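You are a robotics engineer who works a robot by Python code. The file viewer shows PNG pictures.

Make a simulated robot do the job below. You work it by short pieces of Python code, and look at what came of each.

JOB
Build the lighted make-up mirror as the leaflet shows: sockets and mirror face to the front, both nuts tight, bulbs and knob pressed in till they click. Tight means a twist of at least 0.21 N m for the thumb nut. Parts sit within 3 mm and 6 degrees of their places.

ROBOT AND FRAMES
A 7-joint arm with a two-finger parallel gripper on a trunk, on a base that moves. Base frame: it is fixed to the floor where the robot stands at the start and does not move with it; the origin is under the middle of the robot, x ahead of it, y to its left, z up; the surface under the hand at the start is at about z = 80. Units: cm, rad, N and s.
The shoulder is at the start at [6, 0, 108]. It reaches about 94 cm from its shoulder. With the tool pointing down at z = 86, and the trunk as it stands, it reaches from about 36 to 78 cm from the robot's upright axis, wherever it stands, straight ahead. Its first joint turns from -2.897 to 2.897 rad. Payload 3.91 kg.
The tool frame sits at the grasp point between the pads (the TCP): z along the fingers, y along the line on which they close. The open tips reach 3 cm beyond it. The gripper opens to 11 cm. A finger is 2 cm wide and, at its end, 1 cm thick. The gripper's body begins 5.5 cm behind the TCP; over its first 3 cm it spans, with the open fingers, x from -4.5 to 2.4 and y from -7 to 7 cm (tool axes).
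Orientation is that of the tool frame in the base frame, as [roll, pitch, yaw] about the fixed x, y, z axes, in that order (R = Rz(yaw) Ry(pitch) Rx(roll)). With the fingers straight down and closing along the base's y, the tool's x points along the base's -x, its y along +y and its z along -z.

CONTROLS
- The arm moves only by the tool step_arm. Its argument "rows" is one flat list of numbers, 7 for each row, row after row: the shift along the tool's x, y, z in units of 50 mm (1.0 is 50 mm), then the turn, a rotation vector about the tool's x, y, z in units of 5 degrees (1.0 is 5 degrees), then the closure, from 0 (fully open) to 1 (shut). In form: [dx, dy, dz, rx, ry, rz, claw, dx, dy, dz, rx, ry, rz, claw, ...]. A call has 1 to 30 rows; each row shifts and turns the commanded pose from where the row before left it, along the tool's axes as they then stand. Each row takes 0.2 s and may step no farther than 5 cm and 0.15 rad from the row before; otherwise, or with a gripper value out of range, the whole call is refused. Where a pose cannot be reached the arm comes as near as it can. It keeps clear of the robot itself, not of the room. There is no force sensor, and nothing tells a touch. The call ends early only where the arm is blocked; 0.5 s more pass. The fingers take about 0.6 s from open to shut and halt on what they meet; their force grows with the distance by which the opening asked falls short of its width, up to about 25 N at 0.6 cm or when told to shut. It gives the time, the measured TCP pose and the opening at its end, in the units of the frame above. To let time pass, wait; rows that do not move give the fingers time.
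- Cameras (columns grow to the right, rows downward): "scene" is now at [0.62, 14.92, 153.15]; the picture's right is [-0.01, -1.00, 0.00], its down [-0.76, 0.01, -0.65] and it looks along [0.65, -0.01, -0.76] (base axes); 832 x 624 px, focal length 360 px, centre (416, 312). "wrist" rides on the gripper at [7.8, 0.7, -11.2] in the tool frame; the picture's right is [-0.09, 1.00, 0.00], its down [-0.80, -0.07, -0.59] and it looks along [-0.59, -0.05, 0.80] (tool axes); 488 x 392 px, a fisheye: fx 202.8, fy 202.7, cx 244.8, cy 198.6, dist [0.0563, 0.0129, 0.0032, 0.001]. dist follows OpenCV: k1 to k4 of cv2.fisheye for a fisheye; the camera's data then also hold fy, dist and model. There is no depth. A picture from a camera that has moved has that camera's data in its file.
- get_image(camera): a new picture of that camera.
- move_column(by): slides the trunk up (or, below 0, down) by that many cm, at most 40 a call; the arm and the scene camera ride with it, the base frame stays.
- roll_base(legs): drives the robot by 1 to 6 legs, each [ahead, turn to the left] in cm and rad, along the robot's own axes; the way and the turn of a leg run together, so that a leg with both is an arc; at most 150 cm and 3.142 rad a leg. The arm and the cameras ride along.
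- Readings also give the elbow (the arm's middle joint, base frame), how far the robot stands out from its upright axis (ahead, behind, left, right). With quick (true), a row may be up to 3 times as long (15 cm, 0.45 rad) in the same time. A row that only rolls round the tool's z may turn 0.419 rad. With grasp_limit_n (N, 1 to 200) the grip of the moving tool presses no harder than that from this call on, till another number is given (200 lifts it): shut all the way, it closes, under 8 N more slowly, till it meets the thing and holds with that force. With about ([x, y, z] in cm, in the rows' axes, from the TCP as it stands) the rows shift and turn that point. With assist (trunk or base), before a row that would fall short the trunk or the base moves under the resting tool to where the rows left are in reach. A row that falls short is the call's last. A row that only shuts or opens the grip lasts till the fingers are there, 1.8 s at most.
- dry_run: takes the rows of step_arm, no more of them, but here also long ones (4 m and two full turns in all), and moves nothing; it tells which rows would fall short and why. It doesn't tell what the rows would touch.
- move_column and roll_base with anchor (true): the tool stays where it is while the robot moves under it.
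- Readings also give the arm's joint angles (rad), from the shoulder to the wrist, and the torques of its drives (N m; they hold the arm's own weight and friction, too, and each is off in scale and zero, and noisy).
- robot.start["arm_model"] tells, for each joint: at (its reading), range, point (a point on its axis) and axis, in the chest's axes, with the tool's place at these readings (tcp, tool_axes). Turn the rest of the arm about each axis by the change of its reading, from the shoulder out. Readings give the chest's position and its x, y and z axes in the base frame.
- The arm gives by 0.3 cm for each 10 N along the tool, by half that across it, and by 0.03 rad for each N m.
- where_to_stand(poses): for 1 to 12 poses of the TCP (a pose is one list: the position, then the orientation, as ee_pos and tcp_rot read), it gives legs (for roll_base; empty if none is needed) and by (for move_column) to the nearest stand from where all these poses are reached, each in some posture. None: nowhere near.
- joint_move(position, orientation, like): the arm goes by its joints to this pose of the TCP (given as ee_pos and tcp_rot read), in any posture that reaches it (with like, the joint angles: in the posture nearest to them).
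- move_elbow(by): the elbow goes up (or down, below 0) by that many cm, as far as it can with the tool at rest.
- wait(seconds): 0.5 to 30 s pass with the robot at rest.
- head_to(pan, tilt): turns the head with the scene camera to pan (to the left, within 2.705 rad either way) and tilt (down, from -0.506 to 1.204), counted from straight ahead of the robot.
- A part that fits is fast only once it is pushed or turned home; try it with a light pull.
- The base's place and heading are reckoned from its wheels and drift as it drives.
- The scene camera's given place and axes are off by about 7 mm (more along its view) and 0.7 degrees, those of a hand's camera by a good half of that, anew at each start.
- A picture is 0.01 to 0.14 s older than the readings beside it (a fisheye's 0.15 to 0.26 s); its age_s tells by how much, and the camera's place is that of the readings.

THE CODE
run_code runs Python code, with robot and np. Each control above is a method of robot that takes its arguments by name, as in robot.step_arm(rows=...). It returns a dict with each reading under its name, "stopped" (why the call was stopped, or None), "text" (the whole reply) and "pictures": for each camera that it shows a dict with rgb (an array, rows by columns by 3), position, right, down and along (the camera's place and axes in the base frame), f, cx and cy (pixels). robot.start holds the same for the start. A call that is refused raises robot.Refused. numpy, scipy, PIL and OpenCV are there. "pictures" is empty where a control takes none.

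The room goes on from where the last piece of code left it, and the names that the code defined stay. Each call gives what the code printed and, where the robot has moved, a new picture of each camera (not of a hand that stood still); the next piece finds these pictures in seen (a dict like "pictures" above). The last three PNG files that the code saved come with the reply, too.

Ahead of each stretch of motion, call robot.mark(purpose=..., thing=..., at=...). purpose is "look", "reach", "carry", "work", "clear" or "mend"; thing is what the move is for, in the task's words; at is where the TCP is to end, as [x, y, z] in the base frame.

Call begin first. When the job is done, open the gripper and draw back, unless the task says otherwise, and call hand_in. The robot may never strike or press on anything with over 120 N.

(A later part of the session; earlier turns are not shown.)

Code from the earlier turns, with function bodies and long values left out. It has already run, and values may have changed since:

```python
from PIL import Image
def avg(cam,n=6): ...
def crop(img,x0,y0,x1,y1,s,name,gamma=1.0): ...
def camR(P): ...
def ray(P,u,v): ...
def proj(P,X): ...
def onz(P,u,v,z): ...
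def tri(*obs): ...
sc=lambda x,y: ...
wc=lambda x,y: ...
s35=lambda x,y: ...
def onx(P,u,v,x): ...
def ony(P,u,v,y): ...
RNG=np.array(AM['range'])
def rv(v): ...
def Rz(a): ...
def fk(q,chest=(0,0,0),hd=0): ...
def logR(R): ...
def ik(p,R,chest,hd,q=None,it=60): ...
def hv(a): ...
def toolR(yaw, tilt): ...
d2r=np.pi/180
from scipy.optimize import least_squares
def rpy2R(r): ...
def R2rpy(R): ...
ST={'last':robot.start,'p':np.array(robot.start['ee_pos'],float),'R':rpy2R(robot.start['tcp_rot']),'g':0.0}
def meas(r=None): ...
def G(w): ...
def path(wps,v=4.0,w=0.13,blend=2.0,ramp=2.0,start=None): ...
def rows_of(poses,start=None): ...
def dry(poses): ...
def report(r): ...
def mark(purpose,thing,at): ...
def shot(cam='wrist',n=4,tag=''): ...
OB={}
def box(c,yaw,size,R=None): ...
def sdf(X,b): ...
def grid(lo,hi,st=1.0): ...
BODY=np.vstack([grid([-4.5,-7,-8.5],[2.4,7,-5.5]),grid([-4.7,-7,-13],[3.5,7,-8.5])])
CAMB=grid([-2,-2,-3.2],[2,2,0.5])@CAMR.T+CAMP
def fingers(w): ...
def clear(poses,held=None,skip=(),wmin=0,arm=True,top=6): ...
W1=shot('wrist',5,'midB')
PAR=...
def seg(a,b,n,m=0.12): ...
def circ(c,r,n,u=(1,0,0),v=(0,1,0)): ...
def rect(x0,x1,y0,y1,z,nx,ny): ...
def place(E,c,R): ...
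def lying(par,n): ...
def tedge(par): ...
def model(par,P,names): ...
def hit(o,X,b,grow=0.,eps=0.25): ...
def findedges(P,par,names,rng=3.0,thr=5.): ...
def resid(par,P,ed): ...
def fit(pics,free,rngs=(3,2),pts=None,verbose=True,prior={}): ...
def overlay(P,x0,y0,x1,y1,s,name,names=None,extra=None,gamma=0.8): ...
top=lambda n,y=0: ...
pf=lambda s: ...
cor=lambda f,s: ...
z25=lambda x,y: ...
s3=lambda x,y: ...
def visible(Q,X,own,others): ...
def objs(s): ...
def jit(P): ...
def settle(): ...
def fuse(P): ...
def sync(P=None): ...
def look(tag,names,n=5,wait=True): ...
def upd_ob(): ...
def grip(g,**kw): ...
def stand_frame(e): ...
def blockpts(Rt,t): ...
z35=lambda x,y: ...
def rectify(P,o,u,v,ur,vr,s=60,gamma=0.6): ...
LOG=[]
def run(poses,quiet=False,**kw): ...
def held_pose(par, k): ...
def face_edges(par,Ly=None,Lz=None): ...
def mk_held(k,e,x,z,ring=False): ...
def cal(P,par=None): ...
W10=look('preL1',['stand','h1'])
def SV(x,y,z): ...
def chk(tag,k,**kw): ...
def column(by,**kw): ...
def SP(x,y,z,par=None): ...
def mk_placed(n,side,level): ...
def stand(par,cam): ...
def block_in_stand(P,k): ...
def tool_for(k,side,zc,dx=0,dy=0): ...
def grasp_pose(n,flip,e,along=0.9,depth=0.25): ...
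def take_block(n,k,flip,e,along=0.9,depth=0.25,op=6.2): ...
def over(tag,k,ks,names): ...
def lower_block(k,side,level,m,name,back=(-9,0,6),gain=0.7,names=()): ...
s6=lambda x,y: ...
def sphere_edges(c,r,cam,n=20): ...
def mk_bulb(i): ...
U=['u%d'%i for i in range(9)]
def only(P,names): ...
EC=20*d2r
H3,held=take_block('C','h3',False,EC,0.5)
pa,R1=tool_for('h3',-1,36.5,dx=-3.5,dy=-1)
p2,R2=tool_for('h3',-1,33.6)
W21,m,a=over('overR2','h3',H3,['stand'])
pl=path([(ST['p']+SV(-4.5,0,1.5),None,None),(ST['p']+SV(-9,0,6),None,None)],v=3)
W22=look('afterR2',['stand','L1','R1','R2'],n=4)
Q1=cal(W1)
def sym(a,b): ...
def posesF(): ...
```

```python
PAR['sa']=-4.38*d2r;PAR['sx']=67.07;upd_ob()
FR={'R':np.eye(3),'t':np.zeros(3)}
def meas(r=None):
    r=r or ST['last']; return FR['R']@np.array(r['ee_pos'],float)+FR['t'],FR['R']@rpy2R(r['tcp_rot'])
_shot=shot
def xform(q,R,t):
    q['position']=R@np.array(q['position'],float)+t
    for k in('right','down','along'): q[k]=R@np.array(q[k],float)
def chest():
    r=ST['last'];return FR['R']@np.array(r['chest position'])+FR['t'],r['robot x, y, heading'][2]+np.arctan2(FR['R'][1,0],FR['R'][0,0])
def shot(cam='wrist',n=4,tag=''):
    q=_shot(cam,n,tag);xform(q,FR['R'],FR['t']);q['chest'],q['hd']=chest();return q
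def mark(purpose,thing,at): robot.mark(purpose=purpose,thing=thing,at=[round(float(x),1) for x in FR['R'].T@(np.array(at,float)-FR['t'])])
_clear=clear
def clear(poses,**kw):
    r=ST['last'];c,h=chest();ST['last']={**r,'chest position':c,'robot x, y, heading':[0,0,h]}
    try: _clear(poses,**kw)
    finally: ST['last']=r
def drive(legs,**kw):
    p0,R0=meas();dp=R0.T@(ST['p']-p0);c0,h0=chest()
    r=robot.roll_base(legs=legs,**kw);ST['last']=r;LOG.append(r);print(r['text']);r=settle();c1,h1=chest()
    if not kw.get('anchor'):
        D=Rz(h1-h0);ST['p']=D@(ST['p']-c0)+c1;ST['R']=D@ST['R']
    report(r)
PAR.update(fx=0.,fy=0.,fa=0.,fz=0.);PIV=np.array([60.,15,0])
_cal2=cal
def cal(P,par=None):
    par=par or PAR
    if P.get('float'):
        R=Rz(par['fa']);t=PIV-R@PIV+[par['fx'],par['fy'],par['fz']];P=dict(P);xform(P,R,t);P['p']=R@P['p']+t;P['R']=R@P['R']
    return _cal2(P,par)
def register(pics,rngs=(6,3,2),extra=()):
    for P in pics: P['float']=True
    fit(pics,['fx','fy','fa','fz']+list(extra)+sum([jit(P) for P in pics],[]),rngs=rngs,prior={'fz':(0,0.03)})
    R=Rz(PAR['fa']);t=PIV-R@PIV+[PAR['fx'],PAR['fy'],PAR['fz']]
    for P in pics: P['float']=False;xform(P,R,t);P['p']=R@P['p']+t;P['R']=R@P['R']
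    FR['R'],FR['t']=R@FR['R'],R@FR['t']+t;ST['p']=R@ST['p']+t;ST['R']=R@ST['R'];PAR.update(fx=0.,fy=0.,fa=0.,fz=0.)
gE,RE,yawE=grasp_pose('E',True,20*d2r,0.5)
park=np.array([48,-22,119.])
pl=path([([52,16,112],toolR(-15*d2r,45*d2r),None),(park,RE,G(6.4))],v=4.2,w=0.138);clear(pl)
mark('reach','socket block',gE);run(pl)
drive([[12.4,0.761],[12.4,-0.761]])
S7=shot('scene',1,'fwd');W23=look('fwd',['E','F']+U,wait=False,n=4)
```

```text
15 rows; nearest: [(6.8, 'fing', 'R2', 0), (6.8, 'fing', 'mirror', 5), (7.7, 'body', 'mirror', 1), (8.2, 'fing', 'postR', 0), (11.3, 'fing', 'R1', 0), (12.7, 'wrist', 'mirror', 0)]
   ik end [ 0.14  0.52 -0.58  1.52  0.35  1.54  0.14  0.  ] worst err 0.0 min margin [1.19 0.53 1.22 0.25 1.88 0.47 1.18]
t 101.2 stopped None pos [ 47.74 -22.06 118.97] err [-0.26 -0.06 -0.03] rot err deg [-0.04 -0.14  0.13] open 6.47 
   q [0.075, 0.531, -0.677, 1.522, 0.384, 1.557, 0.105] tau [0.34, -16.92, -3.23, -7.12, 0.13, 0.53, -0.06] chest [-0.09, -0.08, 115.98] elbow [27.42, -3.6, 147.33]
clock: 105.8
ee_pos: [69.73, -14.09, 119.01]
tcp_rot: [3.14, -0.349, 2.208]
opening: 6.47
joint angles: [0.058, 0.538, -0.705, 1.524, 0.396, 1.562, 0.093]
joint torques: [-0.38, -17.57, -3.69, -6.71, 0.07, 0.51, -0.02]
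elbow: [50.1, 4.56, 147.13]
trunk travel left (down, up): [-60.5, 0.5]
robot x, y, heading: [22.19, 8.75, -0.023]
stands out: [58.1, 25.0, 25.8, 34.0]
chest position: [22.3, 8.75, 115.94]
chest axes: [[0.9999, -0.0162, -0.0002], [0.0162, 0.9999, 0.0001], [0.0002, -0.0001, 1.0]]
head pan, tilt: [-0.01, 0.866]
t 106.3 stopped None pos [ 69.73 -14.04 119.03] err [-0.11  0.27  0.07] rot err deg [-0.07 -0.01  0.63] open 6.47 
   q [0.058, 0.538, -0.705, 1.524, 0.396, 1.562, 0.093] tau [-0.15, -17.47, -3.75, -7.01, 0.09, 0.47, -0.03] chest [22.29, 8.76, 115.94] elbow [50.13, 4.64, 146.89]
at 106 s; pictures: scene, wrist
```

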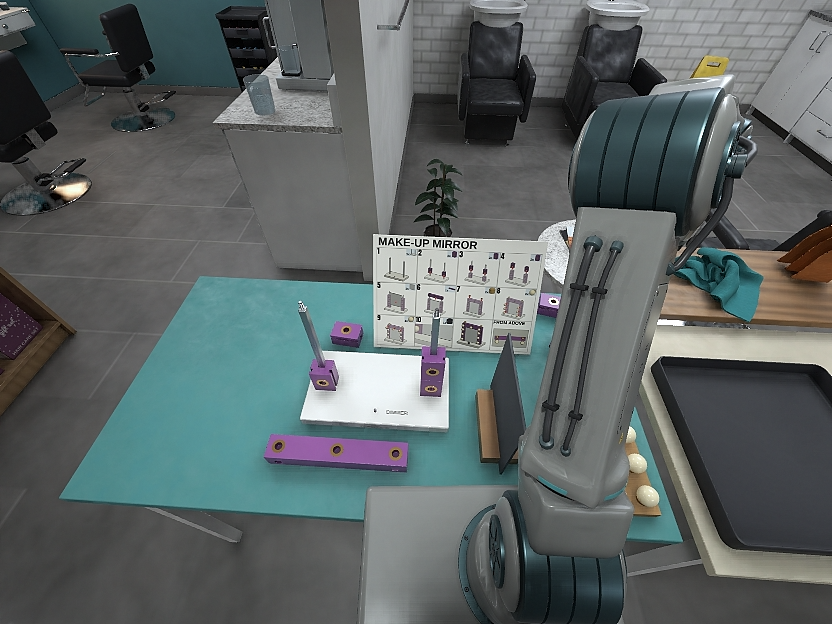

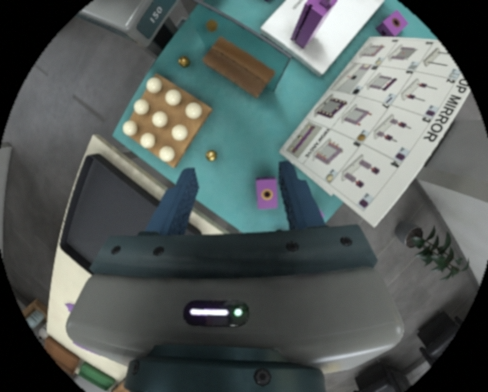

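```python
def chest():
    r=ST['last'];ax=FR['R']@np.array(r['chest axes'][0]);return FR['R']@np.array(r['chest position'])+FR['t'],np.arctan2(ax[1],ax[0])
sync(W23)
S7['free']=True;S7['names']=['D','T','stand','L1','R1','R2'];S7['tops']=['L1','R2'];W23['names']=['E','D']+U
register([S7,W23],rngs=(8,5,3,2))
Image.fromarray(np.hstack([overlay(S7,250,280,480,480,2.5,None),overlay(W23,110,10,420,210,2.5,None)])).save('a.png')
gE,RE,yawE=grasp_pose('E',True,20*d2r,0.5)
pl=path([(gE+[-1,0,17],RE,G(6.4)),(gE+[0,0,7],RE,G(6.4))],v=4.2,w=0.138);clear(pl+[(gE,RE,G(6.2))],top=7);print(FR)
```

```text
fx=0.21(0.05) fy=0.41(0.05) fa=0.47(0.06) fz=0.01(0.03)
res [(32, 423, 0.14), (33, 241, 0.13)]
11 rows; nearest: [(0.5, 'fing', 'table', 10), (0.6, 'fing', 'E', 10), (3.3, 'body', 'F', 10), (4.1, 'body', 'E', 10), (5.0, 'fing', 'F', 10), (5.1, 'body', 'leaflet', 9), (5.6, 'fing', 'leaflet', 8)]
   ik end [ 0.29  1.3  -0.5   1.1   0.66  1.23  0.03  0.  ] worst err 0.0 min margin [2.58 0.76 1.87 1.05 2.2  0.46 2.91]
{'R': array([[ 1.  , -0.01,  0.  ],
       [ 0.01,  1.  ,  0.  ],
       [ 0.  ,  0.  ,  1.  ]]), 't': array([ 0.33, -0.09,  0.01])}
at 106 s; pictures: a.png
```

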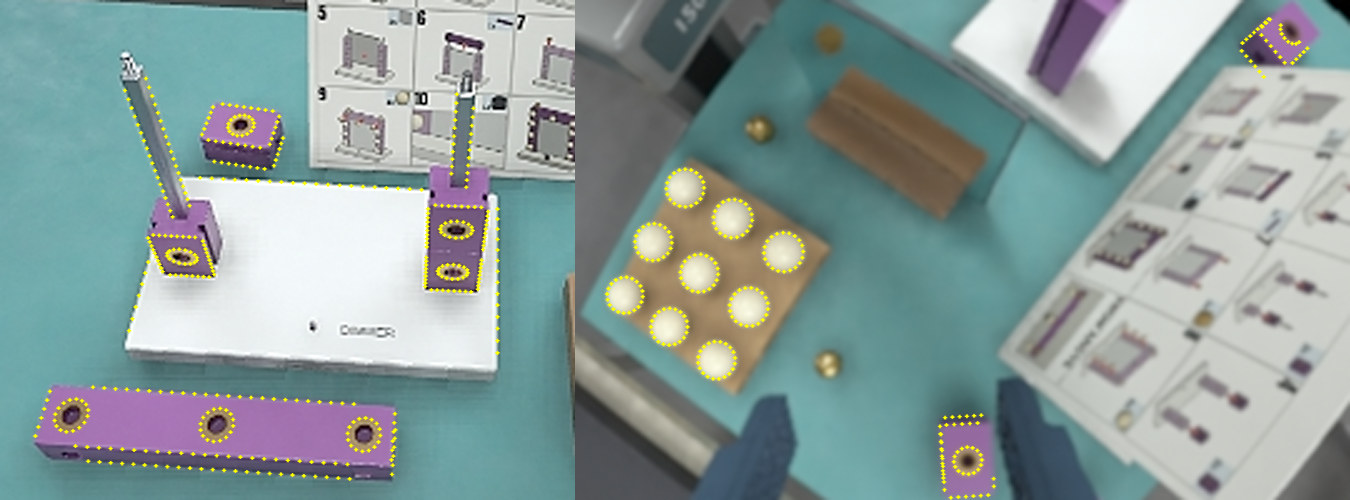

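```python
run(pl)
W24=look('hovE',['E','F'])
e0=[PAR[k] for k in objs('E')]
fit([W24],objs('EF')+jit(W24),rngs=(3,2));assert np.abs(np.array(e0)-[PAR[k] for k in objs('E')]).max()<0.5
overlay(W24,40,0,460,250,2.2,'b.png')
H4,held=take_block('E','h4',True,20*d2r,0.5)
pa,R1=tool_for('h4',1,36.5,dx=-3.5,dy=-1);p2,R2=tool_for('h4',1,33.6)
pl=path([(ST['p']+[0,0,7],None,None,0.8),([72,-13,112],toolR(-35*d2r,5*d2r),None),([65,8,124],toolR(-5*d2r,30*d2r),None),([63,30,123],toolR(0*d2r,55*d2r),None),(pa,R1,None),(p2,R2,None,0.7)],v=4.2,w=0.138)
clear(pl,held=held,wmin=5,top=8)
```

```text
t 108.7 stopped None pos [ 79.92 -19.08  90.63] err [ 0.1   0.05 -0.01] rot err deg [ 0.02  0.06 -0.16] open 6.47 
   q [0.269, 1.175, -0.522, 1.164, 0.62, 1.3, 0.045] tau [-0.13, -25.83, -4.44, -5.68, 0.1, 0.39, -0.12] chest [22.35, 8.9, 116.07] elbow [62.61, -3.11, 127.9]
Ex=79.62(0.04) Ey=-18.73(0.04) Ea=-142.62(0.44) Fx=92.34(0.07) Fy=-18.00(0.05) Fa=-17.63(1.15)
res [(34, 57, 0.17)]
6 rows; nearest: [(0.5, 'fing', 'table', 5), (3.3, 'body', 'F', 5), (5.0, 'fing', 'F', 5), (5.1, 'body', 'leaflet', 2), (5.7, 'fing', 'leaflet', 0), (6.7, 'cam', 'leaflet', 5)]
   ik end [ 0.29  1.31 -0.49  1.09  0.65  1.23  0.03  0.  ] worst err 0.0 min margin [2.57 0.75 2.05 1.06 2.21 0.71 2.96]
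t 111.9 stopped None pos [ 80.08 -19.26  83.47] err [ 0.16 -0.13 -0.17] rot err deg [-0.07 -0.01 -0.15] open 4.97 
   q [0.3, 1.307, -0.48, 1.091, 0.639, 1.225, 0.044] tau [-0.33, -25.64, -4.37, -6.03, 0.05, 0.53, -0.01] chest [22.35, 8.91, 116.07] elbow [63.51, -4.57, 122.59]
in hand 19.969473250250637 0.421250922262999 0.7017660507006446
26 rows; nearest: [(0.9, 'held', 'postL', 25), (1.0, 'held', 'table', 0), (1.4, 'fing', 'table', 0), (3.8, 'fing', 'postL', 25), (4.3, 'body', 'F', 0), (4.8, 'body', 'leaflet', 2), (5.0, 'held', 'leaflet', 2), (5.1, 'held', 'F', 0)]
   ik end [-0.4   0.51  0.86  2.15 -1.81  1.41  2.41  0.  ] worst err 0.0 min margin [2.32 0.77 1.62 0.13 1.05 0.59 0.59]
at 112 s; pictures: scene, wrist, b.png
```

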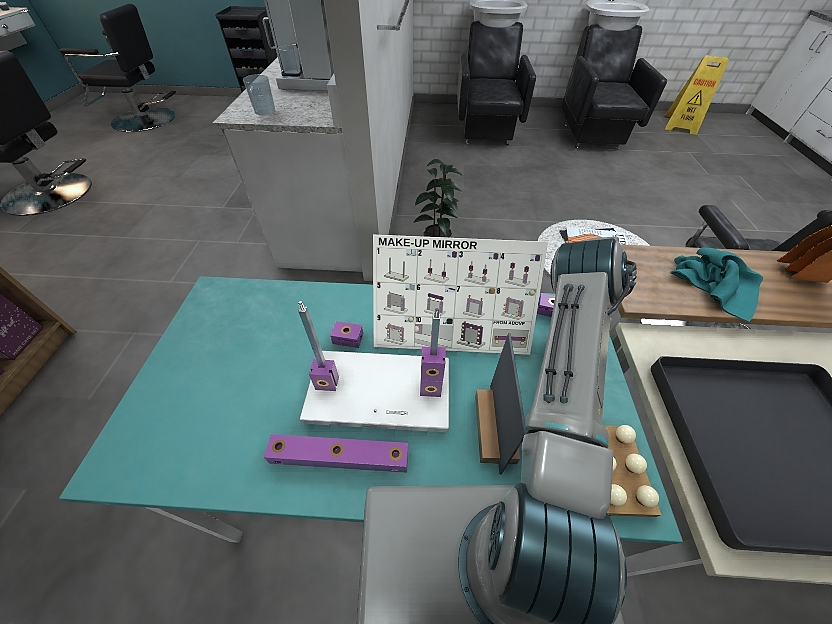

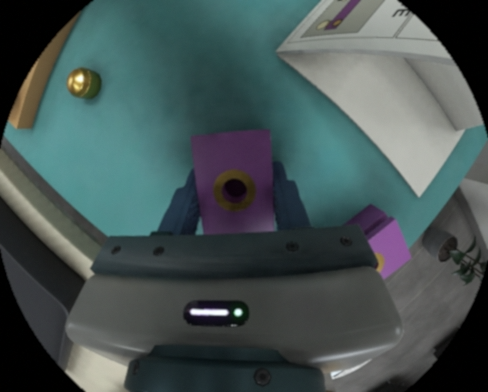

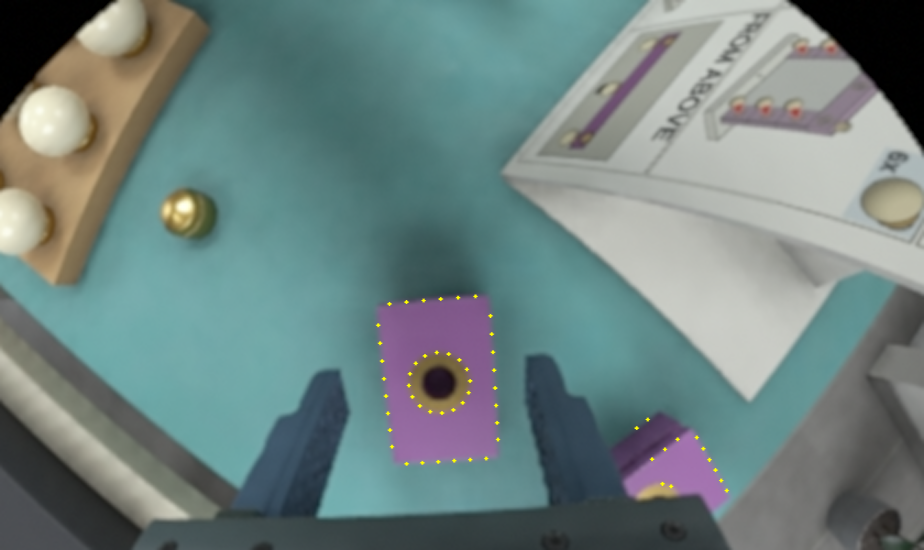

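```python
def _clear(poses,held=None,skip=(),wmin=0,arm=True,top=6):
    best={};r=ST['last'];q=np.array(r['joint angles']);ch=r['chest position'];hd=r['robot x, y, heading'][2];qs=[];armmin=(1e9,)
    for i,(p,R,g) in enumerate(poses):
        parts={'body':(BODY@R.T+p,0),'cam':(CAMB@R.T+p,0),'fing':(fingers(max(wmin,11*(1-g)))@R.T+p,0)}
        if held is not None: parts['held']=(held@R.T+p,0)
        q,e=ik(p,R,ch,hd,q); pts=fk(q,ch,hd)[2]; qs.append(np.r_[q,e])
        parts['wrist']=(np.linspace(pts[5],pts[5]+R[:,2]*3,4),5.8); parts['fore']=(np.linspace(pts[3],pts[5],25),6.0);parts['upper']=(np.linspace(pts[1],pts[3],25),8.5)
        for a,(X,rad) in parts.items():
            for n,b in OB.items():
                if n in skip: continue
                d=sdf(X,b).min()-rad
                if d<best.get((a,n),(1e9,))[0]: best[(a,n)]=(round(float(d),1),i)
                if rad and d<armmin[0]: armmin=(round(float(d),1),a,n,i)
    print(len(poses),'rows; nearest:',' | '.join('%.1f %s-%s@%d'%t for t in sorted([(v[0],k[0],k[1],v[1]) for k,v in best.items()])[:top]),'; arm',armmin)
    qs=np.array(qs); print('   ik end',qs[-1],'worst err',qs[:,7].max().round(3),'margin',np.minimum(qs[:,:7]-RNG[:,0],RNG[:,1]-qs[:,:7]).min(0),'elbow',pts[3])
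desc=path([(tool_for('h4',1,11.25)[0],R2,None)],v=1.8,start=pl[-1])
clear(pl+desc,wmin=5)
```

```text
41 rows; nearest: 1.4 fing-table@0 | 1.8 fing-postL@28 | 2.5 fing-L1@40 | 4.3 body-F@0 | 4.4 cam-bar@40 | 4.8 body-leaflet@2 ; arm (7.9, 'upper', 'mirror', 0)
   ik end [-0.59  1.06  0.6   2.1  -2.12  1.63  2.8   0.  ] worst err 0.0 margin [2.27 0.77 1.62 0.13 0.74 0.38 0.2 ] elbow [ 56.36  29.83 131.96]
at 112 s; pictures: none, as the robot has not moved
```

```python
mark('carry','socket block',p2);run(pl)
W25=look('overL2',['stand','h4'],n=5)
fit([W25],jit(W25)+H4,rngs=(3,2),verbose=2)
print(block_in_stand(W25,'h4'))
register([W25],rngs=(2,2),extra=H4)
m,a=block_in_stand(W25,'h4');print(m,a,W25['p']-ST['p'])
overlay(W25,20,0,380,240,2.5,'a.png')
desc=path([(tool_for('h4',1,11.25)[0],ST['R'],None)],v=1.8);clear(desc,wmin=5);dry(desc)
```

```text
t 117.6 stopped None pos [ 66.01  43.77 117.17] err [ 0.17 -0.06 -0.05] rot err deg [ 0.21 -0.   -0.05] open 4.97 
   q [-0.431, 0.489, 0.82, 2.152, -1.799, 1.386, 2.416] tau [0.41, -15.25, 2.54, -5.93, -0.69, 0.87, -0.06] chest [22.28, 8.78, 115.92] elbow [45.91, 19.39, 147.99]
j35x=-0.00(0.03) j35y=-0.01(0.02) j35z=-0.00(0.03) j35rx=-0.01(0.07) j35ry=0.00(0.07) j35rz=-0.02(0.06) h4a=19.97(0.17) h4x=0.43(0.03) h4y=-0.03(0.01) h4z=0.56(0.01) h4rx=-0.01(0.22) h4rz=-0.01(0.19)
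res [(35, 55, 0.15)]
(array([ 0.19, 12.53, 29.98]), array([ 0.17,  0.01, -0.13]))
fx=1.91(29.43) fy=-0.37(5.59) fa=1.67(40.72) fz=0.00(0.03) h4a=19.97(0.17) h4x=0.43(0.03) h4y=-0.03(0.01) h4z=0.56(0.01) h4rx=-0.01(0.22) h4rz=-0.01(0.19)
res [(35, 53, 0.11)]
[ 1.27 12.49 29.98] [0.17 0.01 1.55] [ 0.2  -0.04 -0.01]
15 rows; nearest: 1.8 fing-postL@14 | 2.3 fing-L1@14 | 4.3 cam-bar@14 | 4.7 body-postL@7 | 6.8 body-L1@14 | 7.6 cam-base@14 ; arm (11.0, 'wrist', 'bar', 14)
   ik end [-0.63  1.05  0.58  2.1  -2.09  1.62  2.83  0.  ] worst err 0.0 margin [2.23 1.01 1.75 0.39 0.77 0.39 0.18] elbow [ 56.76  30.21 132.15]
every row is in reach
at 118 s; pictures: scene, wrist, a.png
```

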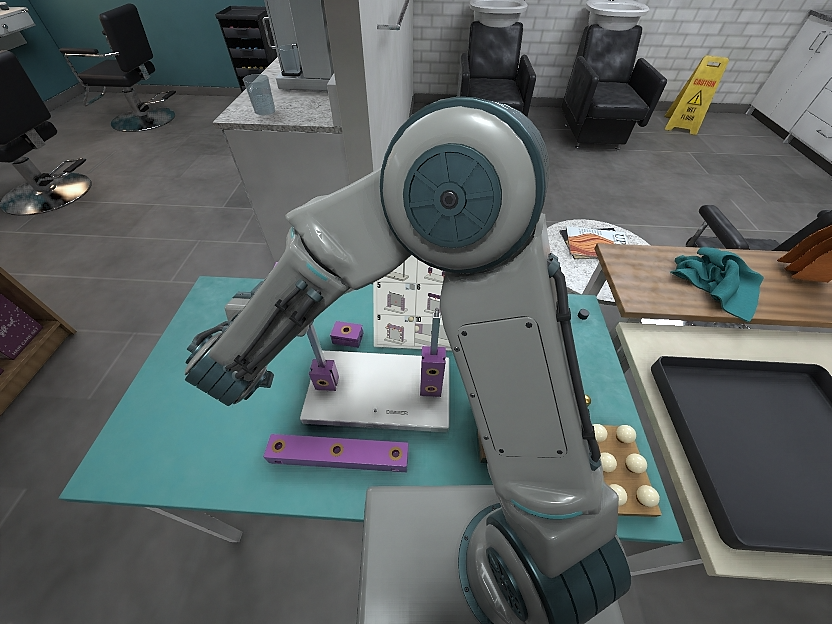

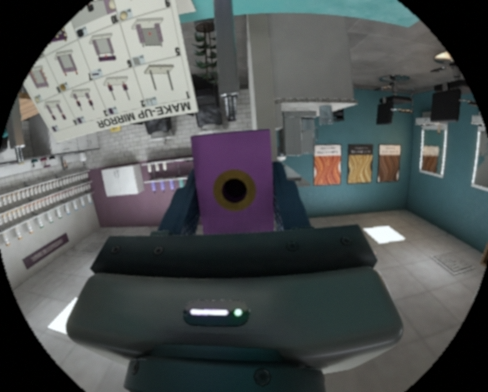

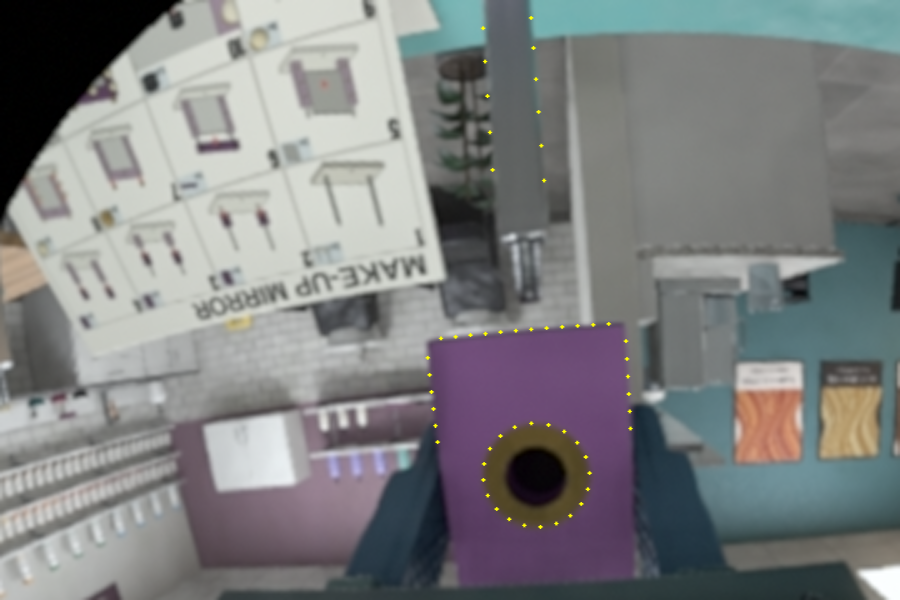

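```python
def bake(R,t,pics):
    for P in pics: xform(P,R,t);P['p']=R@P['p']+t;P['R']=R@P['R']
    FR['R'],FR['t']=R@FR['R'],R@FR['t']+t;ST['p']=R@ST['p']+t;ST['R']=R@ST['R']
R_=Rz(1.67*d2r);t_=PIV-R_@PIV+[1.91,-0.37,0];bake(R_.T,-R_.T@t_,[W25]);print(FR['t'],np.degrees(np.arctan2(FR['R'][1,0],FR['R'][0,0])))
def register(pics,rngs=(6,3,2),extra=(),sd=(1.0,0.02)):
    for P in pics: P['float']=True
    fit(pics,['fx','fy','fa','fz']+list(extra)+sum([jit(P) for P in pics],[]),rngs=rngs,prior={'fz':(0,0.03),'fx':(0,sd[0]),'fy':(0,sd[0]),'fa':(0,sd[1])})
    for P in pics: P['float']=False
    R=Rz(PAR['fa']);bake(R,PIV-R@PIV+[PAR['fx'],PAR['fy'],PAR['fz']],pics);PAR.update(fx=0.,fy=0.,fa=0.,fz=0.)
S8=shot('scene',1,'overL2');S8['free']=True;S8['names']=['D','T','stand','L1','R1','R2'];S8['tops']=['L1','R2']
PAR.update(Ex=79.55,Ey=-18.76)
register([S7,S8,W23,W24,W25],rngs=(2,2),extra=H4,sd=(0.3,0.005))
m,a=block_in_stand(W25,'h4');print(m,a,W25['p']-ST['p'])
# stud tip seen from this stand and from the first one
for P in (W10,W25):
    Q=cal(P);print(P['id'],proj(Q,[SP(0,12.54,26.85),SP(0,12.54,29.05),SP(0,-12.54,26.85),SP(0,-12.54,29.05)]))
ex=np.array([SP(x,s*12.54+y,z) for s in(-1,1) for x,y,z in[(-.64,-.64,26.7),(-.64,.64,26.7),(.64,-.64,26.7),(.64,.64,26.7),(0,0,29.05)]])
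Image.fromarray(np.hstack([overlay(W25,0,110,60,180,8,None,extra=ex),overlay(W25,200,65,260,135,8,None,extra=ex)])).save('a.png')
```

```text
[ 0.33 -0.09  0.01] 0.4736300729811486
fx=-0.03(0.03) fy=-0.00(0.02) fa=-0.02(0.04) fz=0.02(0.02) h4a=19.97(0.17) h4x=0.43(0.03) h4y=-0.03(0.01) h4z=0.56(0.01) h4rx=-0.01(0.22) h4rz=-0.01(0.19)
res [(32, 423, 0.14), (36, 421, 0.14), (33, 241, 0.12), (34, 57, 0.2), (35, 55, 0.15)]
[ 0.18 12.53 30.  ] [ 0.17  0.01 -0.15] [ 0.2  -0.05 -0.01]
15 [[234.95 114.69]
 [236.14 134.96]
 [ 57.03 147.49]
 [ 56.67 163.07]]
35 [[229.11  90.1 ]
 [231.46 119.58]
 [ 15.83 143.65]
 [ 19.41 162.41]]
at 118 s; pictures: a.png
```

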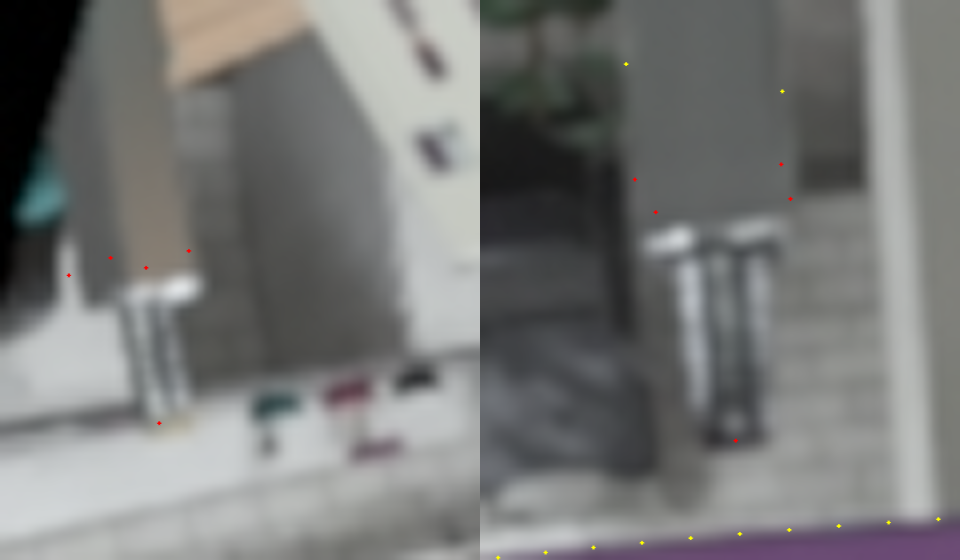

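```python
lower_block('h4',1,2,m,'L2',gain=0.8)
back=path([(ST['p']+SV(-4.5,0,1.5),None,None),(ST['p']+SV(-7,0,7),None,None)],v=3);clear(back);run(back)
W26=look('afterL2',['stand','L1','L2','R1','R2'],n=4);W26['tops']=['L2','R2']
fit([W26],objs(['L2'])+jit(W26),rngs=(3,2),verbose=2)
for e in (0,10,20):
    gD,RD,yD=grasp_pose('D',True,e*d2r,0.5)
    pl=path([([60,46,114],toolR(0,50*d2r),None),([70,48,122],toolR(35*d2r,15*d2r),None),(gD+[0,2,28],RD,G(6.4)),(gD+[0,0,14],RD,G(6.4)),(gD+[0,0,7],RD,G(6.4))],v=4.2,w=0.138)
    clear(pl+[(gD+[0,0,3],RD,G(6.2)),(gD,RD,G(6.2))],top=7,skip=('D','table'))
```

```text
in: mouth [ 0.07 12.55 25.65] rot [ 0.15 -0.11 -0.14] err [ 0.24 -0.08  0.02] slip [-0.01, -0.0]
15 rows; nearest: 1.8 fing-postL@0 | 2.3 fing-L1@14 | 4.3 cam-bar@14 | 5.3 body-postL@5 | 7.0 body-L1@14 | 7.7 cam-base@14 ; arm (10.9, 'wrist', 'bar', 14)
   ik end [-0.62  1.05  0.57  2.09 -2.11  1.6   2.82  0.  ] worst err 0.0 margin [2.24 1.01 1.8  0.39 0.76 0.4  0.18] elbow [ 55.56  30.35 132.23]
t 123.8 stopped None pos [65.83 43.79 94.85] err [ 0.15 -0.06  0.15] rot err deg [ 0.11 -0.05 -0.15] open 4.97 
   q [-0.63, 1.037, 0.559, 2.094, -2.098, 1.59, 2.824] tau [-1.97, -16.1, 3.97, -1.87, -0.47, -0.64, -0.04] chest [22.32, 8.65, 115.89] elbow [55.52, 30.39, 132.52]
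6 rows; nearest: 1.0 fing-L2@1 | 2.7 fing-L1@0 | 2.8 fing-postL@0 | 4.5 cam-bar@0 | 4.9 body-L2@0 | 6.0 body-postL@0 ; arm (11.2, 'wrist', 'bar', 0)
   ik end [-0.68  0.88  0.71  2.22 -1.89  1.67  2.81  0.  ] worst err 0.0 margin [2.18 1.03 1.86 0.35 0.78 0.34 0.15] elbow [ 51.27  30.16 137.91]
t 126.0 stopped None pos [ 58.76  44.48 101.61] err [ 0.07  0.1  -0.09] rot err deg [ 0.07 -0.05 -0.26] open 6.99 
   q [-0.681, 0.888, 0.712, 2.217, -1.897, 1.676, 2.813] tau [-0.8, -17.69, 3.07, -2.83, -0.25, 1.15, -0.01] chest [22.34, 8.91, 115.94] elbow [51.46, 29.65, 137.89]
L2x=0.02(0.04) L2y=0.01(0.03) L2a=-0.14(0.83) j38x=-0.04(0.02) j38y=0.02(0.02) j38z=-0.01(0.02) j38rx=0.03(0.04) j38ry=0.07(0.05) j38rz=0.01(0.04)
res [(38, 198, 0.26)]
25 rows; nearest: -1.7 fore-postR@24 | -0.9 upper-postR@24 | 1.2 fing-base@24 | 2.9 fing-postL@5 | 3.7 body-leaflet@24 | 4.0 cam-leaflet@24 | 5.1 fing-L2@0 ; arm (-1.7, 'fore', 'postR', 24)
   ik end [-0.03  1.47  1.07  1.22 -1.28  1.14 -0.23  0.  ] worst err 0.0 margin [2.21 0.59 1.22 0.33 0.98 0.37 0.23] elbow [ 66.48  13.19 117.83]
25 rows; nearest: -3.3 upper-postR@24 | -2.0 fore-postR@24 | 1.2 fing-base@24 | 2.9 fing-postL@5 | 4.5 cam-leaflet@24 | 5.2 body-leaflet@23 | 5.2 fing-L2@0 ; arm (-3.3, 'upper', 'postR', 24)
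   ik end [-0.14  1.49  1.03  1.07 -1.26  1.31 -0.26  0.  ] worst err 0.0 margin [2.21 0.57 1.23 0.33 0.98 0.34 0.23] elbow [ 65.82  17.3  117.11]
26 rows; nearest: -4.2 upper-postR@25 | -1.7 fore-postR@25 | 1.2 fing-base@25 | 2.9 fing-postL@5 | 3.4 fore-postL@25 | 4.5 body-base@25 | 5.1 fing-L2@0 ; arm (-4.2, 'upper', 'postR', 25)
   ik end [-0.26  1.53  0.98  0.89 -1.26  1.49 -0.32  0.  ] worst err 0.0 margin [2.21 0.53 1.23 0.33 0.98 0.17 0.23] elbow [ 64.59  21.66 115.5 ]
at 127 s; pictures: scene, wrist
```

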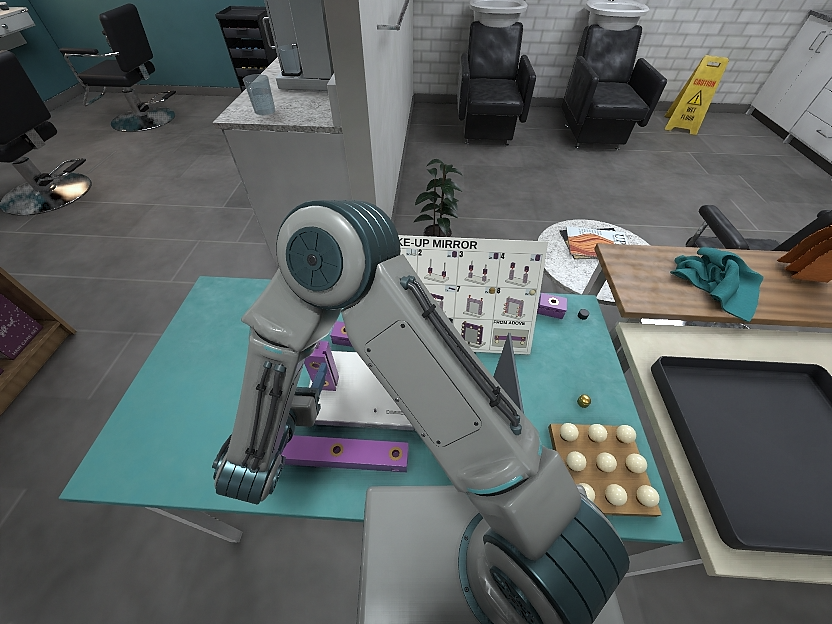

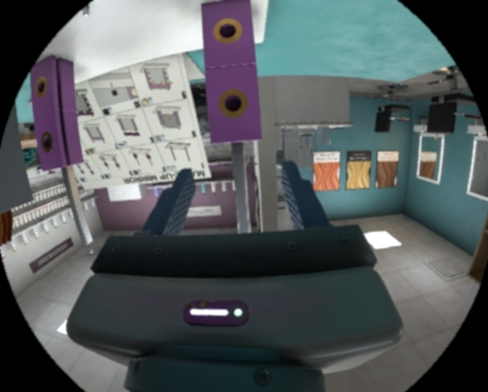

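```python
def elbow_up(p,R,q,ch,hd,side=0.0):
    for k in range(80):
        pp,RR,pts,axs=fk(q,ch,hd);J=np.vstack([np.cross(axs,pp-pts).T/30,axs.T]);n=np.linalg.svd(J)[2][-1]
        f=lambda q:fk(q,ch,hd)[2][3]@np.array([0,side,1.])
        g=(f(q+1e-3*n)-f(q-1e-3*n))/2e-3
        q,e=ik(p,R,ch,hd,np.clip(q+np.clip(g*0.02,-.1,.1)*n,RNG[:,0],RNG[:,1]))
    return q
def simq(poses,q=None):
    c,h=chest();q=np.array(ST['last']['joint angles']) if q is None else q
    for p,R,g in poses: q,e=ik(p,R,c,h,q)
    return q
def clear_from(q,poses,**kw):
    r=ST['last'];ST['last']={**r,'joint angles':q}
    try: clear(poses,**kw)
    finally: ST['last']=r
c,h=chest()
for fl,e in ((True,0),(True,10),(True,20),(False,0)):
    gD,RD,yD=grasp_pose('D',fl,e*d2r,0.5)
    pl=path([([58,46,116],toolR(0,50*d2r),None),([69,47,123],toolR(35*d2r*(1 if fl else -1),15*d2r),None),(gD+[-1,1,31],RD,G(6.4))],v=4.2,w=0.138)
    de=path([(gD+[0,0,10],RD,G(6.4)),(gD,RD,G(6.4))],start=pl[-1])
    print(fl,e);clear(pl,top=3)
    q=simq(pl);clear_from(q,de,skip=('D','table','base'),top=3)
    q=elbow_up(*pl[-1][:2],q,c,h);print('   up',fk(q,c,h)[2][3]);clear_from(q,de,skip=('D','table','base'),top=5)
```

```text
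True 0
18 rows; nearest: 5.0 fing-postL@13 | 5.3 fing-L2@0 | 10.1 body-postL@15 ; arm (11.6, 'upper', 'mirror', 17)
   ik end [-0.01  1.08  1.32  1.13 -1.03  1.57 -0.31  0.  ] worst err 0.0 margin [2.21 0.98 1.18 0.33 0.98 0.37 0.22] elbow [ 62.5   12.86 133.09]
10 rows; nearest: -1.7 fore-postR@9 | -0.9 upper-postR@9 | 3.7 body-leaflet@9 ; arm (-1.7, 'fore', 'postR', 9)
   ik end [-0.03  1.48  1.08  1.22 -1.29  1.15 -0.23  0.  ] worst err 0.0 margin [2.83 0.58 1.25 1.12 1.57 0.45 2.7 ] elbow [ 66.5   13.09 117.65]
   up [ 52.53  23.87 141.72]
10 rows; nearest: 2.9 fore-postL@9 | 3.7 body-leaflet@9 | 4.0 cam-leaflet@9 | 5.4 wrist-leaflet@9 | 6.2 fore-leaflet@9 ; arm (2.9, 'fore', 'postL', 9)
   ik end [-0.54  1.17  0.    1.22 -0.    0.75 -0.85  0.  ] worst err 0.0 margin [2.3  0.89 2.56 1.12 2.86 0.76 2.15] elbow [ 59.98  27.58 127.18]
True 10
19 rows; nearest: 4.8 fing-postL@14 | 5.3 fing-L2@0 | 10.3 body-postL@16 ; arm (11.5, 'upper', 'postR', 18)
   ik end [-0.14  1.09  1.24  0.98 -1.06  1.75 -0.35  0.  ] worst err 0.0 margin [2.21 0.97 1.19 0.33 0.98 0.26 0.22] elbow [ 62.1   17.11 132.36]
10 rows; nearest: -3.4 upper-postR@9 | -2.2 fore-postR@9 | 4.5 cam-leaflet@9 ; arm (-3.4, 'upper', 'postR', 9)
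   ik end [-0.14  1.5   1.04  1.07 -1.28  1.32 -0.26  0.  ] worst err 0.0 margin [2.72 0.56 1.33 0.97 1.59 0.28 2.66] elbow [ 65.85  17.19 116.93]
   up [ 53.65  26.01 139.2 ]
10 rows; nearest: 0.7 fore-postL@9 | 4.5 cam-leaflet@9 | 5.2 body-leaflet@7 | 6.0 fing-leaflet@5 | 6.4 body-L1@8 ; arm (0.7, 'fore', 'postL', 9)
   ik end [-0.59  1.24 -0.01  1.07 -0.14  0.95 -0.72  0.  ] worst err 0.0 margin [2.26 0.82 2.55 0.97 2.72 0.57 2.24] elbow [ 59.65  29.38 124.7 ]
True 20
19 rows; nearest: 4.6 fing-postL@14 | 5.3 fing-L2@0 | 10.3 body-postL@17 ; arm (10.5, 'upper', 'postR', 18)
   ik end [-0.28  1.13  1.14  0.81 -1.11  1.92 -0.42  0.  ] worst err 0.0 margin [2.21 0.93 1.19 0.33 0.98 0.09 0.22] elbow [ 61.39  21.57 130.9 ]
10 rows; nearest: -4.3 upper-postR@9 | -1.8 fore-postR@9 | 3.5 fore-postL@9 ; arm (-4.3, 'upper', 'postR', 9)
   ik end [-0.26  1.53  1.    0.89 -1.27  1.49 -0.32  0.  ] worst err 0.0 margin [2.6  0.53 1.42 0.8  1.59 0.11 2.59] elbow [ 64.61  21.58 115.37]
   up [ 54.84  28.25 135.9 ]
10 rows; nearest: -1.3 fore-postL@9 | 5.4 cam-leaflet@9 | 5.6 fing-leaflet@5 | 6.5 body-L1@8 | 6.6 body-L2@9 ; arm (-1.3, 'fore', 'postL', 9)
   ik end [-0.62  1.34 -0.01  0.89 -0.25  1.19 -0.65  0.  ] worst err 0.0 margin [2.22 0.72 2.56 0.8  2.61 0.37 2.26] elbow [ 59.46  30.83 121.13]
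False 0
21 rows; nearest: 4.4 fing-postL@15 | 5.3 fing-L2@0 | 10.1 body-postL@18 ; arm (13.0, 'upper', 'mirror', 20)
   ik end [-0.11  0.86  0.88  1.17 -0.64  1.38  2.67  0.  ] worst err 0.0 margin [2.21 1.2  1.45 0.33 0.98 0.37 0.22] elbow [ 58.53  14.95 138.89]
10 rows; nearest: 1.5 body-leaflet@9 | 2.4 fore-postR@9 | 3.5 upper-postR@9 ; arm (2.4, 'fore', 'postR', 9)
   ik end [-0.17  1.28  0.67  1.25 -0.87  0.9   2.77  0.  ] worst err 0.0 margin [2.7  0.78 1.69 1.15 2.   0.65 0.23] elbow [ 64.99  17.17 124.04]
   up [ 52.23  23.3  142.31]
10 rows; nearest: 1.5 body-leaflet@9 | 3.5 fore-postL@9 | 4.8 wrist-leaflet@9 | 5.4 fing-leaflet@7 | 5.7 fore-leaflet@9 ; arm (3.5, 'fore', 'postL', 9)
   ik end [-0.53  1.16  0.    1.25 -0.    0.73  2.28  0.  ] worst err 0.0 margin [2.31 0.9  2.56 1.15 2.86 0.77 0.7 ] elbow [ 60.05  27.13 127.72]
at 127 s; pictures: none, as the robot has not moved
```

```python
ED=3*d2r;gD,RD,yD=grasp_pose('D',True,ED,0.5)
pl=path([([58,46,116],toolR(0,50*d2r),None),([69,47,123],toolR(35*d2r,15*d2r),None),(gD+[-1,1,31],RD,G(6.4))],v=4.2,w=0.138)
mark('reach','socket block',gD);run(pl)
c,h=chest();q=np.array(ST['last']['joint angles']);e0=fk(q,c,h)[2][3];e1=fk(elbow_up(ST['p'],ST['R'],q,c,h),c,h)[2][3];print(e0,e1)
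def elbow(by):
    r=robot.move_elbow(by=float(by));ST['last']=r;LOG.append(r);report(r)
elbow(e1[2]-0.7-e0[2])
de=path([(gD+[0,0,20],RD,G(6.4)),(gD+[0,0,7],RD,G(6.4))],v=3.5)
clear(de+[(gD,RD,G(6.2))],skip=('D','table','base'),top=7)
```

```text
t 130.8 stopped None pos [ 82.27  42.07 114.54] err [ 0.41 -0.11 -0.11] rot err deg [-0.01  0.15 -0.1 ] open 6.45 
   q [-0.059, 1.087, 1.297, 1.072, -1.037, 1.635, -0.325] tau [-0.02, -24.1, 6.3, -3.9, 0.02, 0.03, 0.02] chest [22.36, 8.9, 115.91] elbow [62.43, 13.8, 132.55]
[ 62.46  14.34 132.73] [ 52.85  24.49 141.01]
t 132.3 stopped None pos [ 82.16  42.06 114.65] err [ 0.3  -0.12  0.  ] rot err deg [-0.02  0.1  -0.21] open 6.45 
   q [-0.309, 0.817, 0.536, 1.08, -0.421, 1.382, -0.593] tau [0.61, -23.06, 2.63, -7.3, 0.0, 0.09, -0.05] chest [22.34, 8.85, 116.12] elbow [56.55, 19.33, 139.96]
10 rows; nearest: 4.2 cam-leaflet@9 | 4.3 body-leaflet@9 | 4.7 fore-postL@9 | 5.3 upper-postR@9 | 5.5 fore-postR@9 | 6.0 wrist-leaflet@9 | 6.3 body-L1@9 ; arm (4.7, 'fore', 'postL', 9)
   ik end [-0.34  1.24  0.41  1.17 -0.56  0.88 -0.51  0.  ] worst err 0.0 margin [2.52 0.82 2.03 1.07 2.3  0.65 2.41] elbow [ 63.08  22.44 125.29]
at 132 s; pictures: scene, wrist
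```

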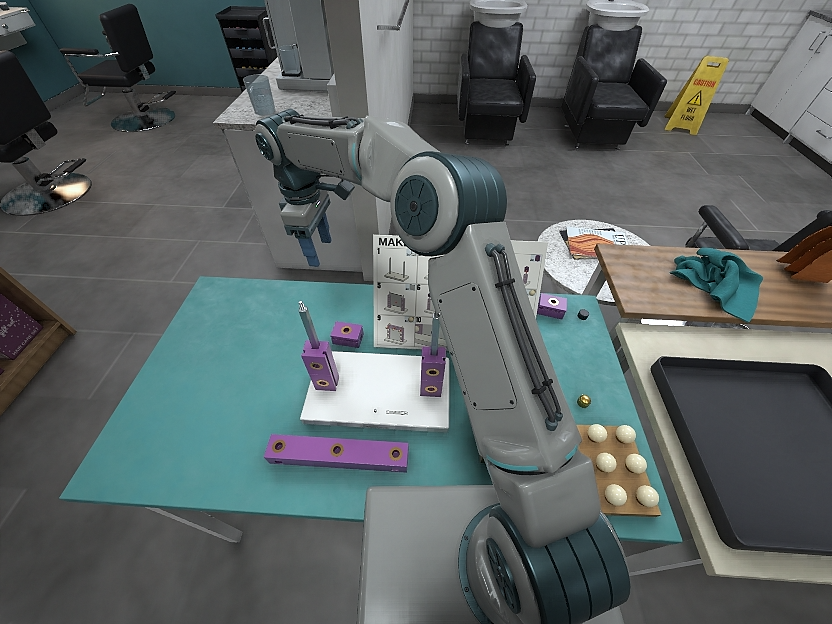

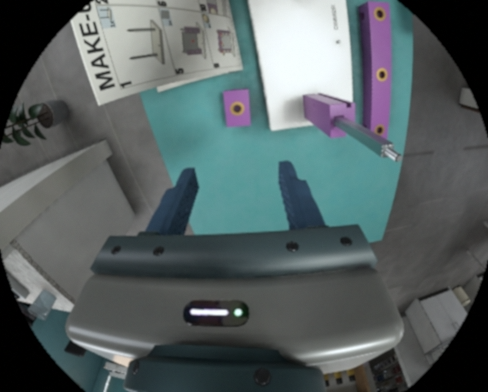

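```python
def softsync(P=None,g=0.7):
    p,R=(P['p'],P['R']) if P else meas()
    ST['p']=ST['p']+g*(p-ST['p']);ST['R']=rv(g*logR(R@ST['R'].T))@ST['R']
softsync()
de=path([(gD+[0,0,20],RD,G(6.2)),(gD+[0,0,7],RD,G(6.2))],v=3.5);run(de)
W27=look('hovD',['D','stand','L1','L2','R1','R2'])
fit([W27],objs('D')+jit(W27),rngs=(3,2),verbose=2);print(W27['p']-ST['p'])
gD,RD,yD=grasp_pose('D',True,ED,0.5)
clear([(gD,RD,G(6.2))],skip=('D',),top=8)
overlay(W27,40,0,460,250,2.2,'a.png')
```

```text
t 134.6 stopped None pos [82.62 41.09 90.42] err [-0.24 -0.1  -0.23] rot err deg [-0.01  0.15 -0.21] open 6.27 
   q [-0.328, 1.107, 0.421, 1.232, -0.517, 0.946, -0.527] tau [-0.02, -25.48, 2.58, -5.98, -0.03, 0.04, -0.05] chest [22.36, 8.81, 116.11] elbow [61.47, 21.14, 129.96]
Dx=82.72(0.04) Dy=40.68(0.03) Da=-10.91(0.41) j39x=0.01(0.03) j39y=0.01(0.02) j39z=-0.01(0.03) j39rx=0.01(0.06) j39ry=-0.04(0.06) j39rz=-0.01(0.06)
res [(39, 71, 0.17)]
[-0.25  0.03 -0.21]
1 rows; nearest: 0.6 fing-table@0 | 1.2 fing-base@0 | 4.2 body-leaflet@0 | 4.2 cam-leaflet@0 | 4.6 fore-postL@0 | 5.5 upper-postR@0 | 5.7 fore-postR@0 | 6.0 body-base@0 ; arm (4.6, 'fore', 'postL', 0)
   ik end [-0.35  1.23  0.39  1.18 -0.55  0.87 -0.52  0.  ] worst err 0.0 margin [2.51 0.83 2.18 1.14 2.32 1.14 2.48] elbow [ 62.98  22.64 125.43]
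at 135 s; pictures: scene, wrist, a.png
```

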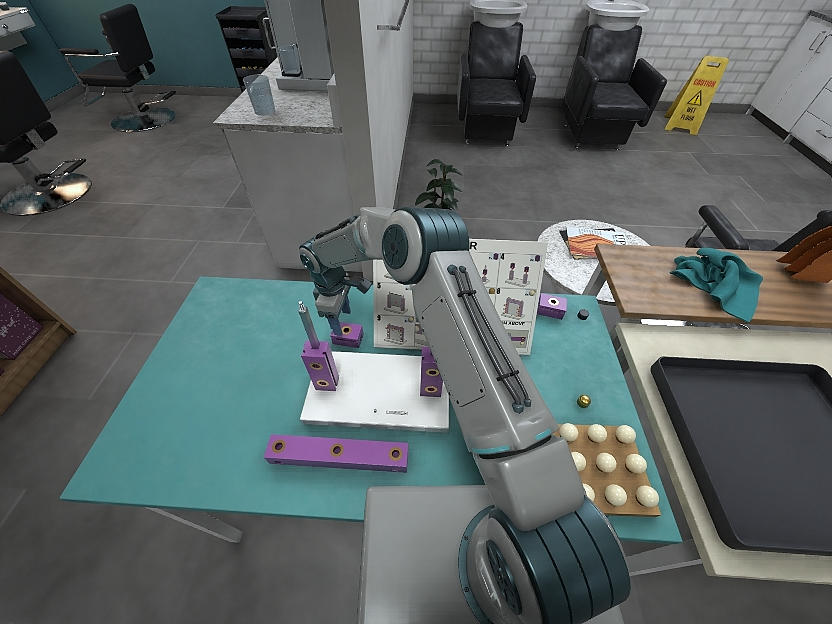

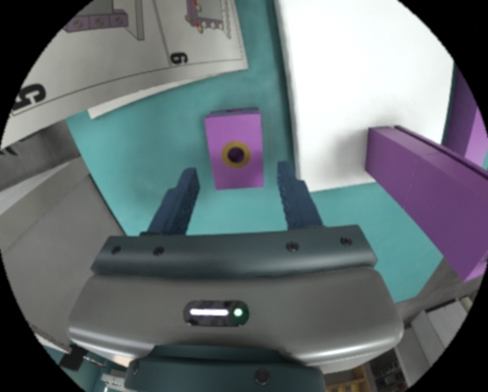

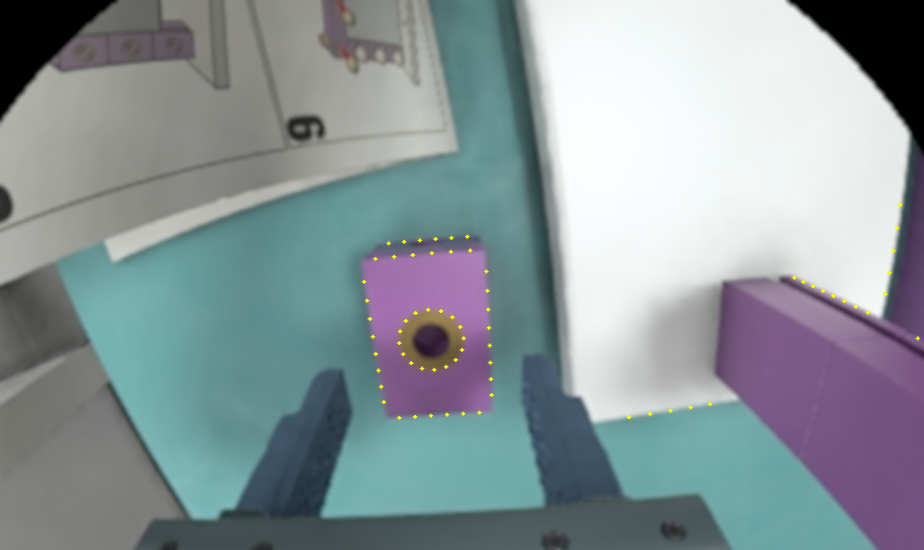

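```python
softsync(W27)
H5,held=take_block('D','h5',True,ED,0.5,depth=0.1)
pa,R1=tool_for('h5',1,36.5,dx=-0.5,dy=0.5);p2,R2=tool_for('h5',1,33.6)
pl=path([(ST['p']+[0,0,8],None,None,0.8),(ST['p']+[-1,1,30],None,None),([72,47,125],toolR(25*d2r,40*d2r),None),(pa,R1,None),(p2,R2,None,0.7)],v=4.2,w=0.138)
clear(pl,held=held,wmin=5,top=8,skip=('table','base'))
desc=path([(tool_for('h5',1,18.75)[0],R2,None)],v=1.8,start=pl[-1]);clear_from(simq(pl),desc,wmin=5)
```

```text
6 rows; nearest: 0.7 fing-table@5 | 1.3 fing-base@5 | 4.1 body-leaflet@2 | 4.3 cam-leaflet@5 | 4.6 fore-postL@5 | 5.6 upper-postR@5 ; arm (4.6, 'fore', 'postL', 5)
   ik end [-0.35  1.23  0.39  1.18 -0.54  0.87 -0.52  0.  ] worst err 0.0 margin [2.51 0.83 2.15 1.14 2.32 1.07 2.47] elbow [ 62.96  22.62 125.55]
t 138.2 stopped None pos [83.   41.11 83.82] err [ 0.19 -0.06  0.02] rot err deg [-0.04 -0.32  0.03] open 4.98 
   q [-0.353, 1.229, 0.382, 1.175, -0.541, 0.869, -0.52] tau [-1.06, -26.42, 2.31, -5.74, 0.01, 0.08, -0.03] chest [22.37, 8.82, 116.11] elbow [62.65, 22.25, 125.66]
in hand 2.989628149365624 0.07721496308376175 0.4729501797506501
27 rows; nearest: 0.9 held-postL@26 | 3.4 held-leaflet@1 | 4.1 body-leaflet@1 | 4.3 fing-postL@26 | 4.6 fore-postL@0 | 4.7 cam-leaflet@0 | 6.2 fore-postR@0 | 6.2 upper-postR@0 ; arm (4.6, 'fore', 'postL', 0)
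   ik end [-1.2   0.49 -0.05  2.19 -1.86  1.35  2.71  0.  ] worst err 0.0 margin [1.66 0.85 2.05 0.37 1.01 0.65 0.29] elbow [ 36.73  28.59 147.83]
11 rows; nearest: 1.8 fing-postL@3 | 3.1 fing-L2@10 | 5.9 body-L2@10 | 7.2 body-postL@10 | 7.4 cam-bar@10 | 10.0 cam-L2@10 ; arm (12.4, 'wrist', 'L2', 10)
   ik end [-1.1   0.88  0.06  2.13 -1.93  1.51  3.    0.  ] worst err 0.0 margin [1.67 1.18 2.51 0.37 0.93 0.49 0.  ] elbow [ 42.89  37.21 137.37]
at 138 s; pictures: scene, wrist
```

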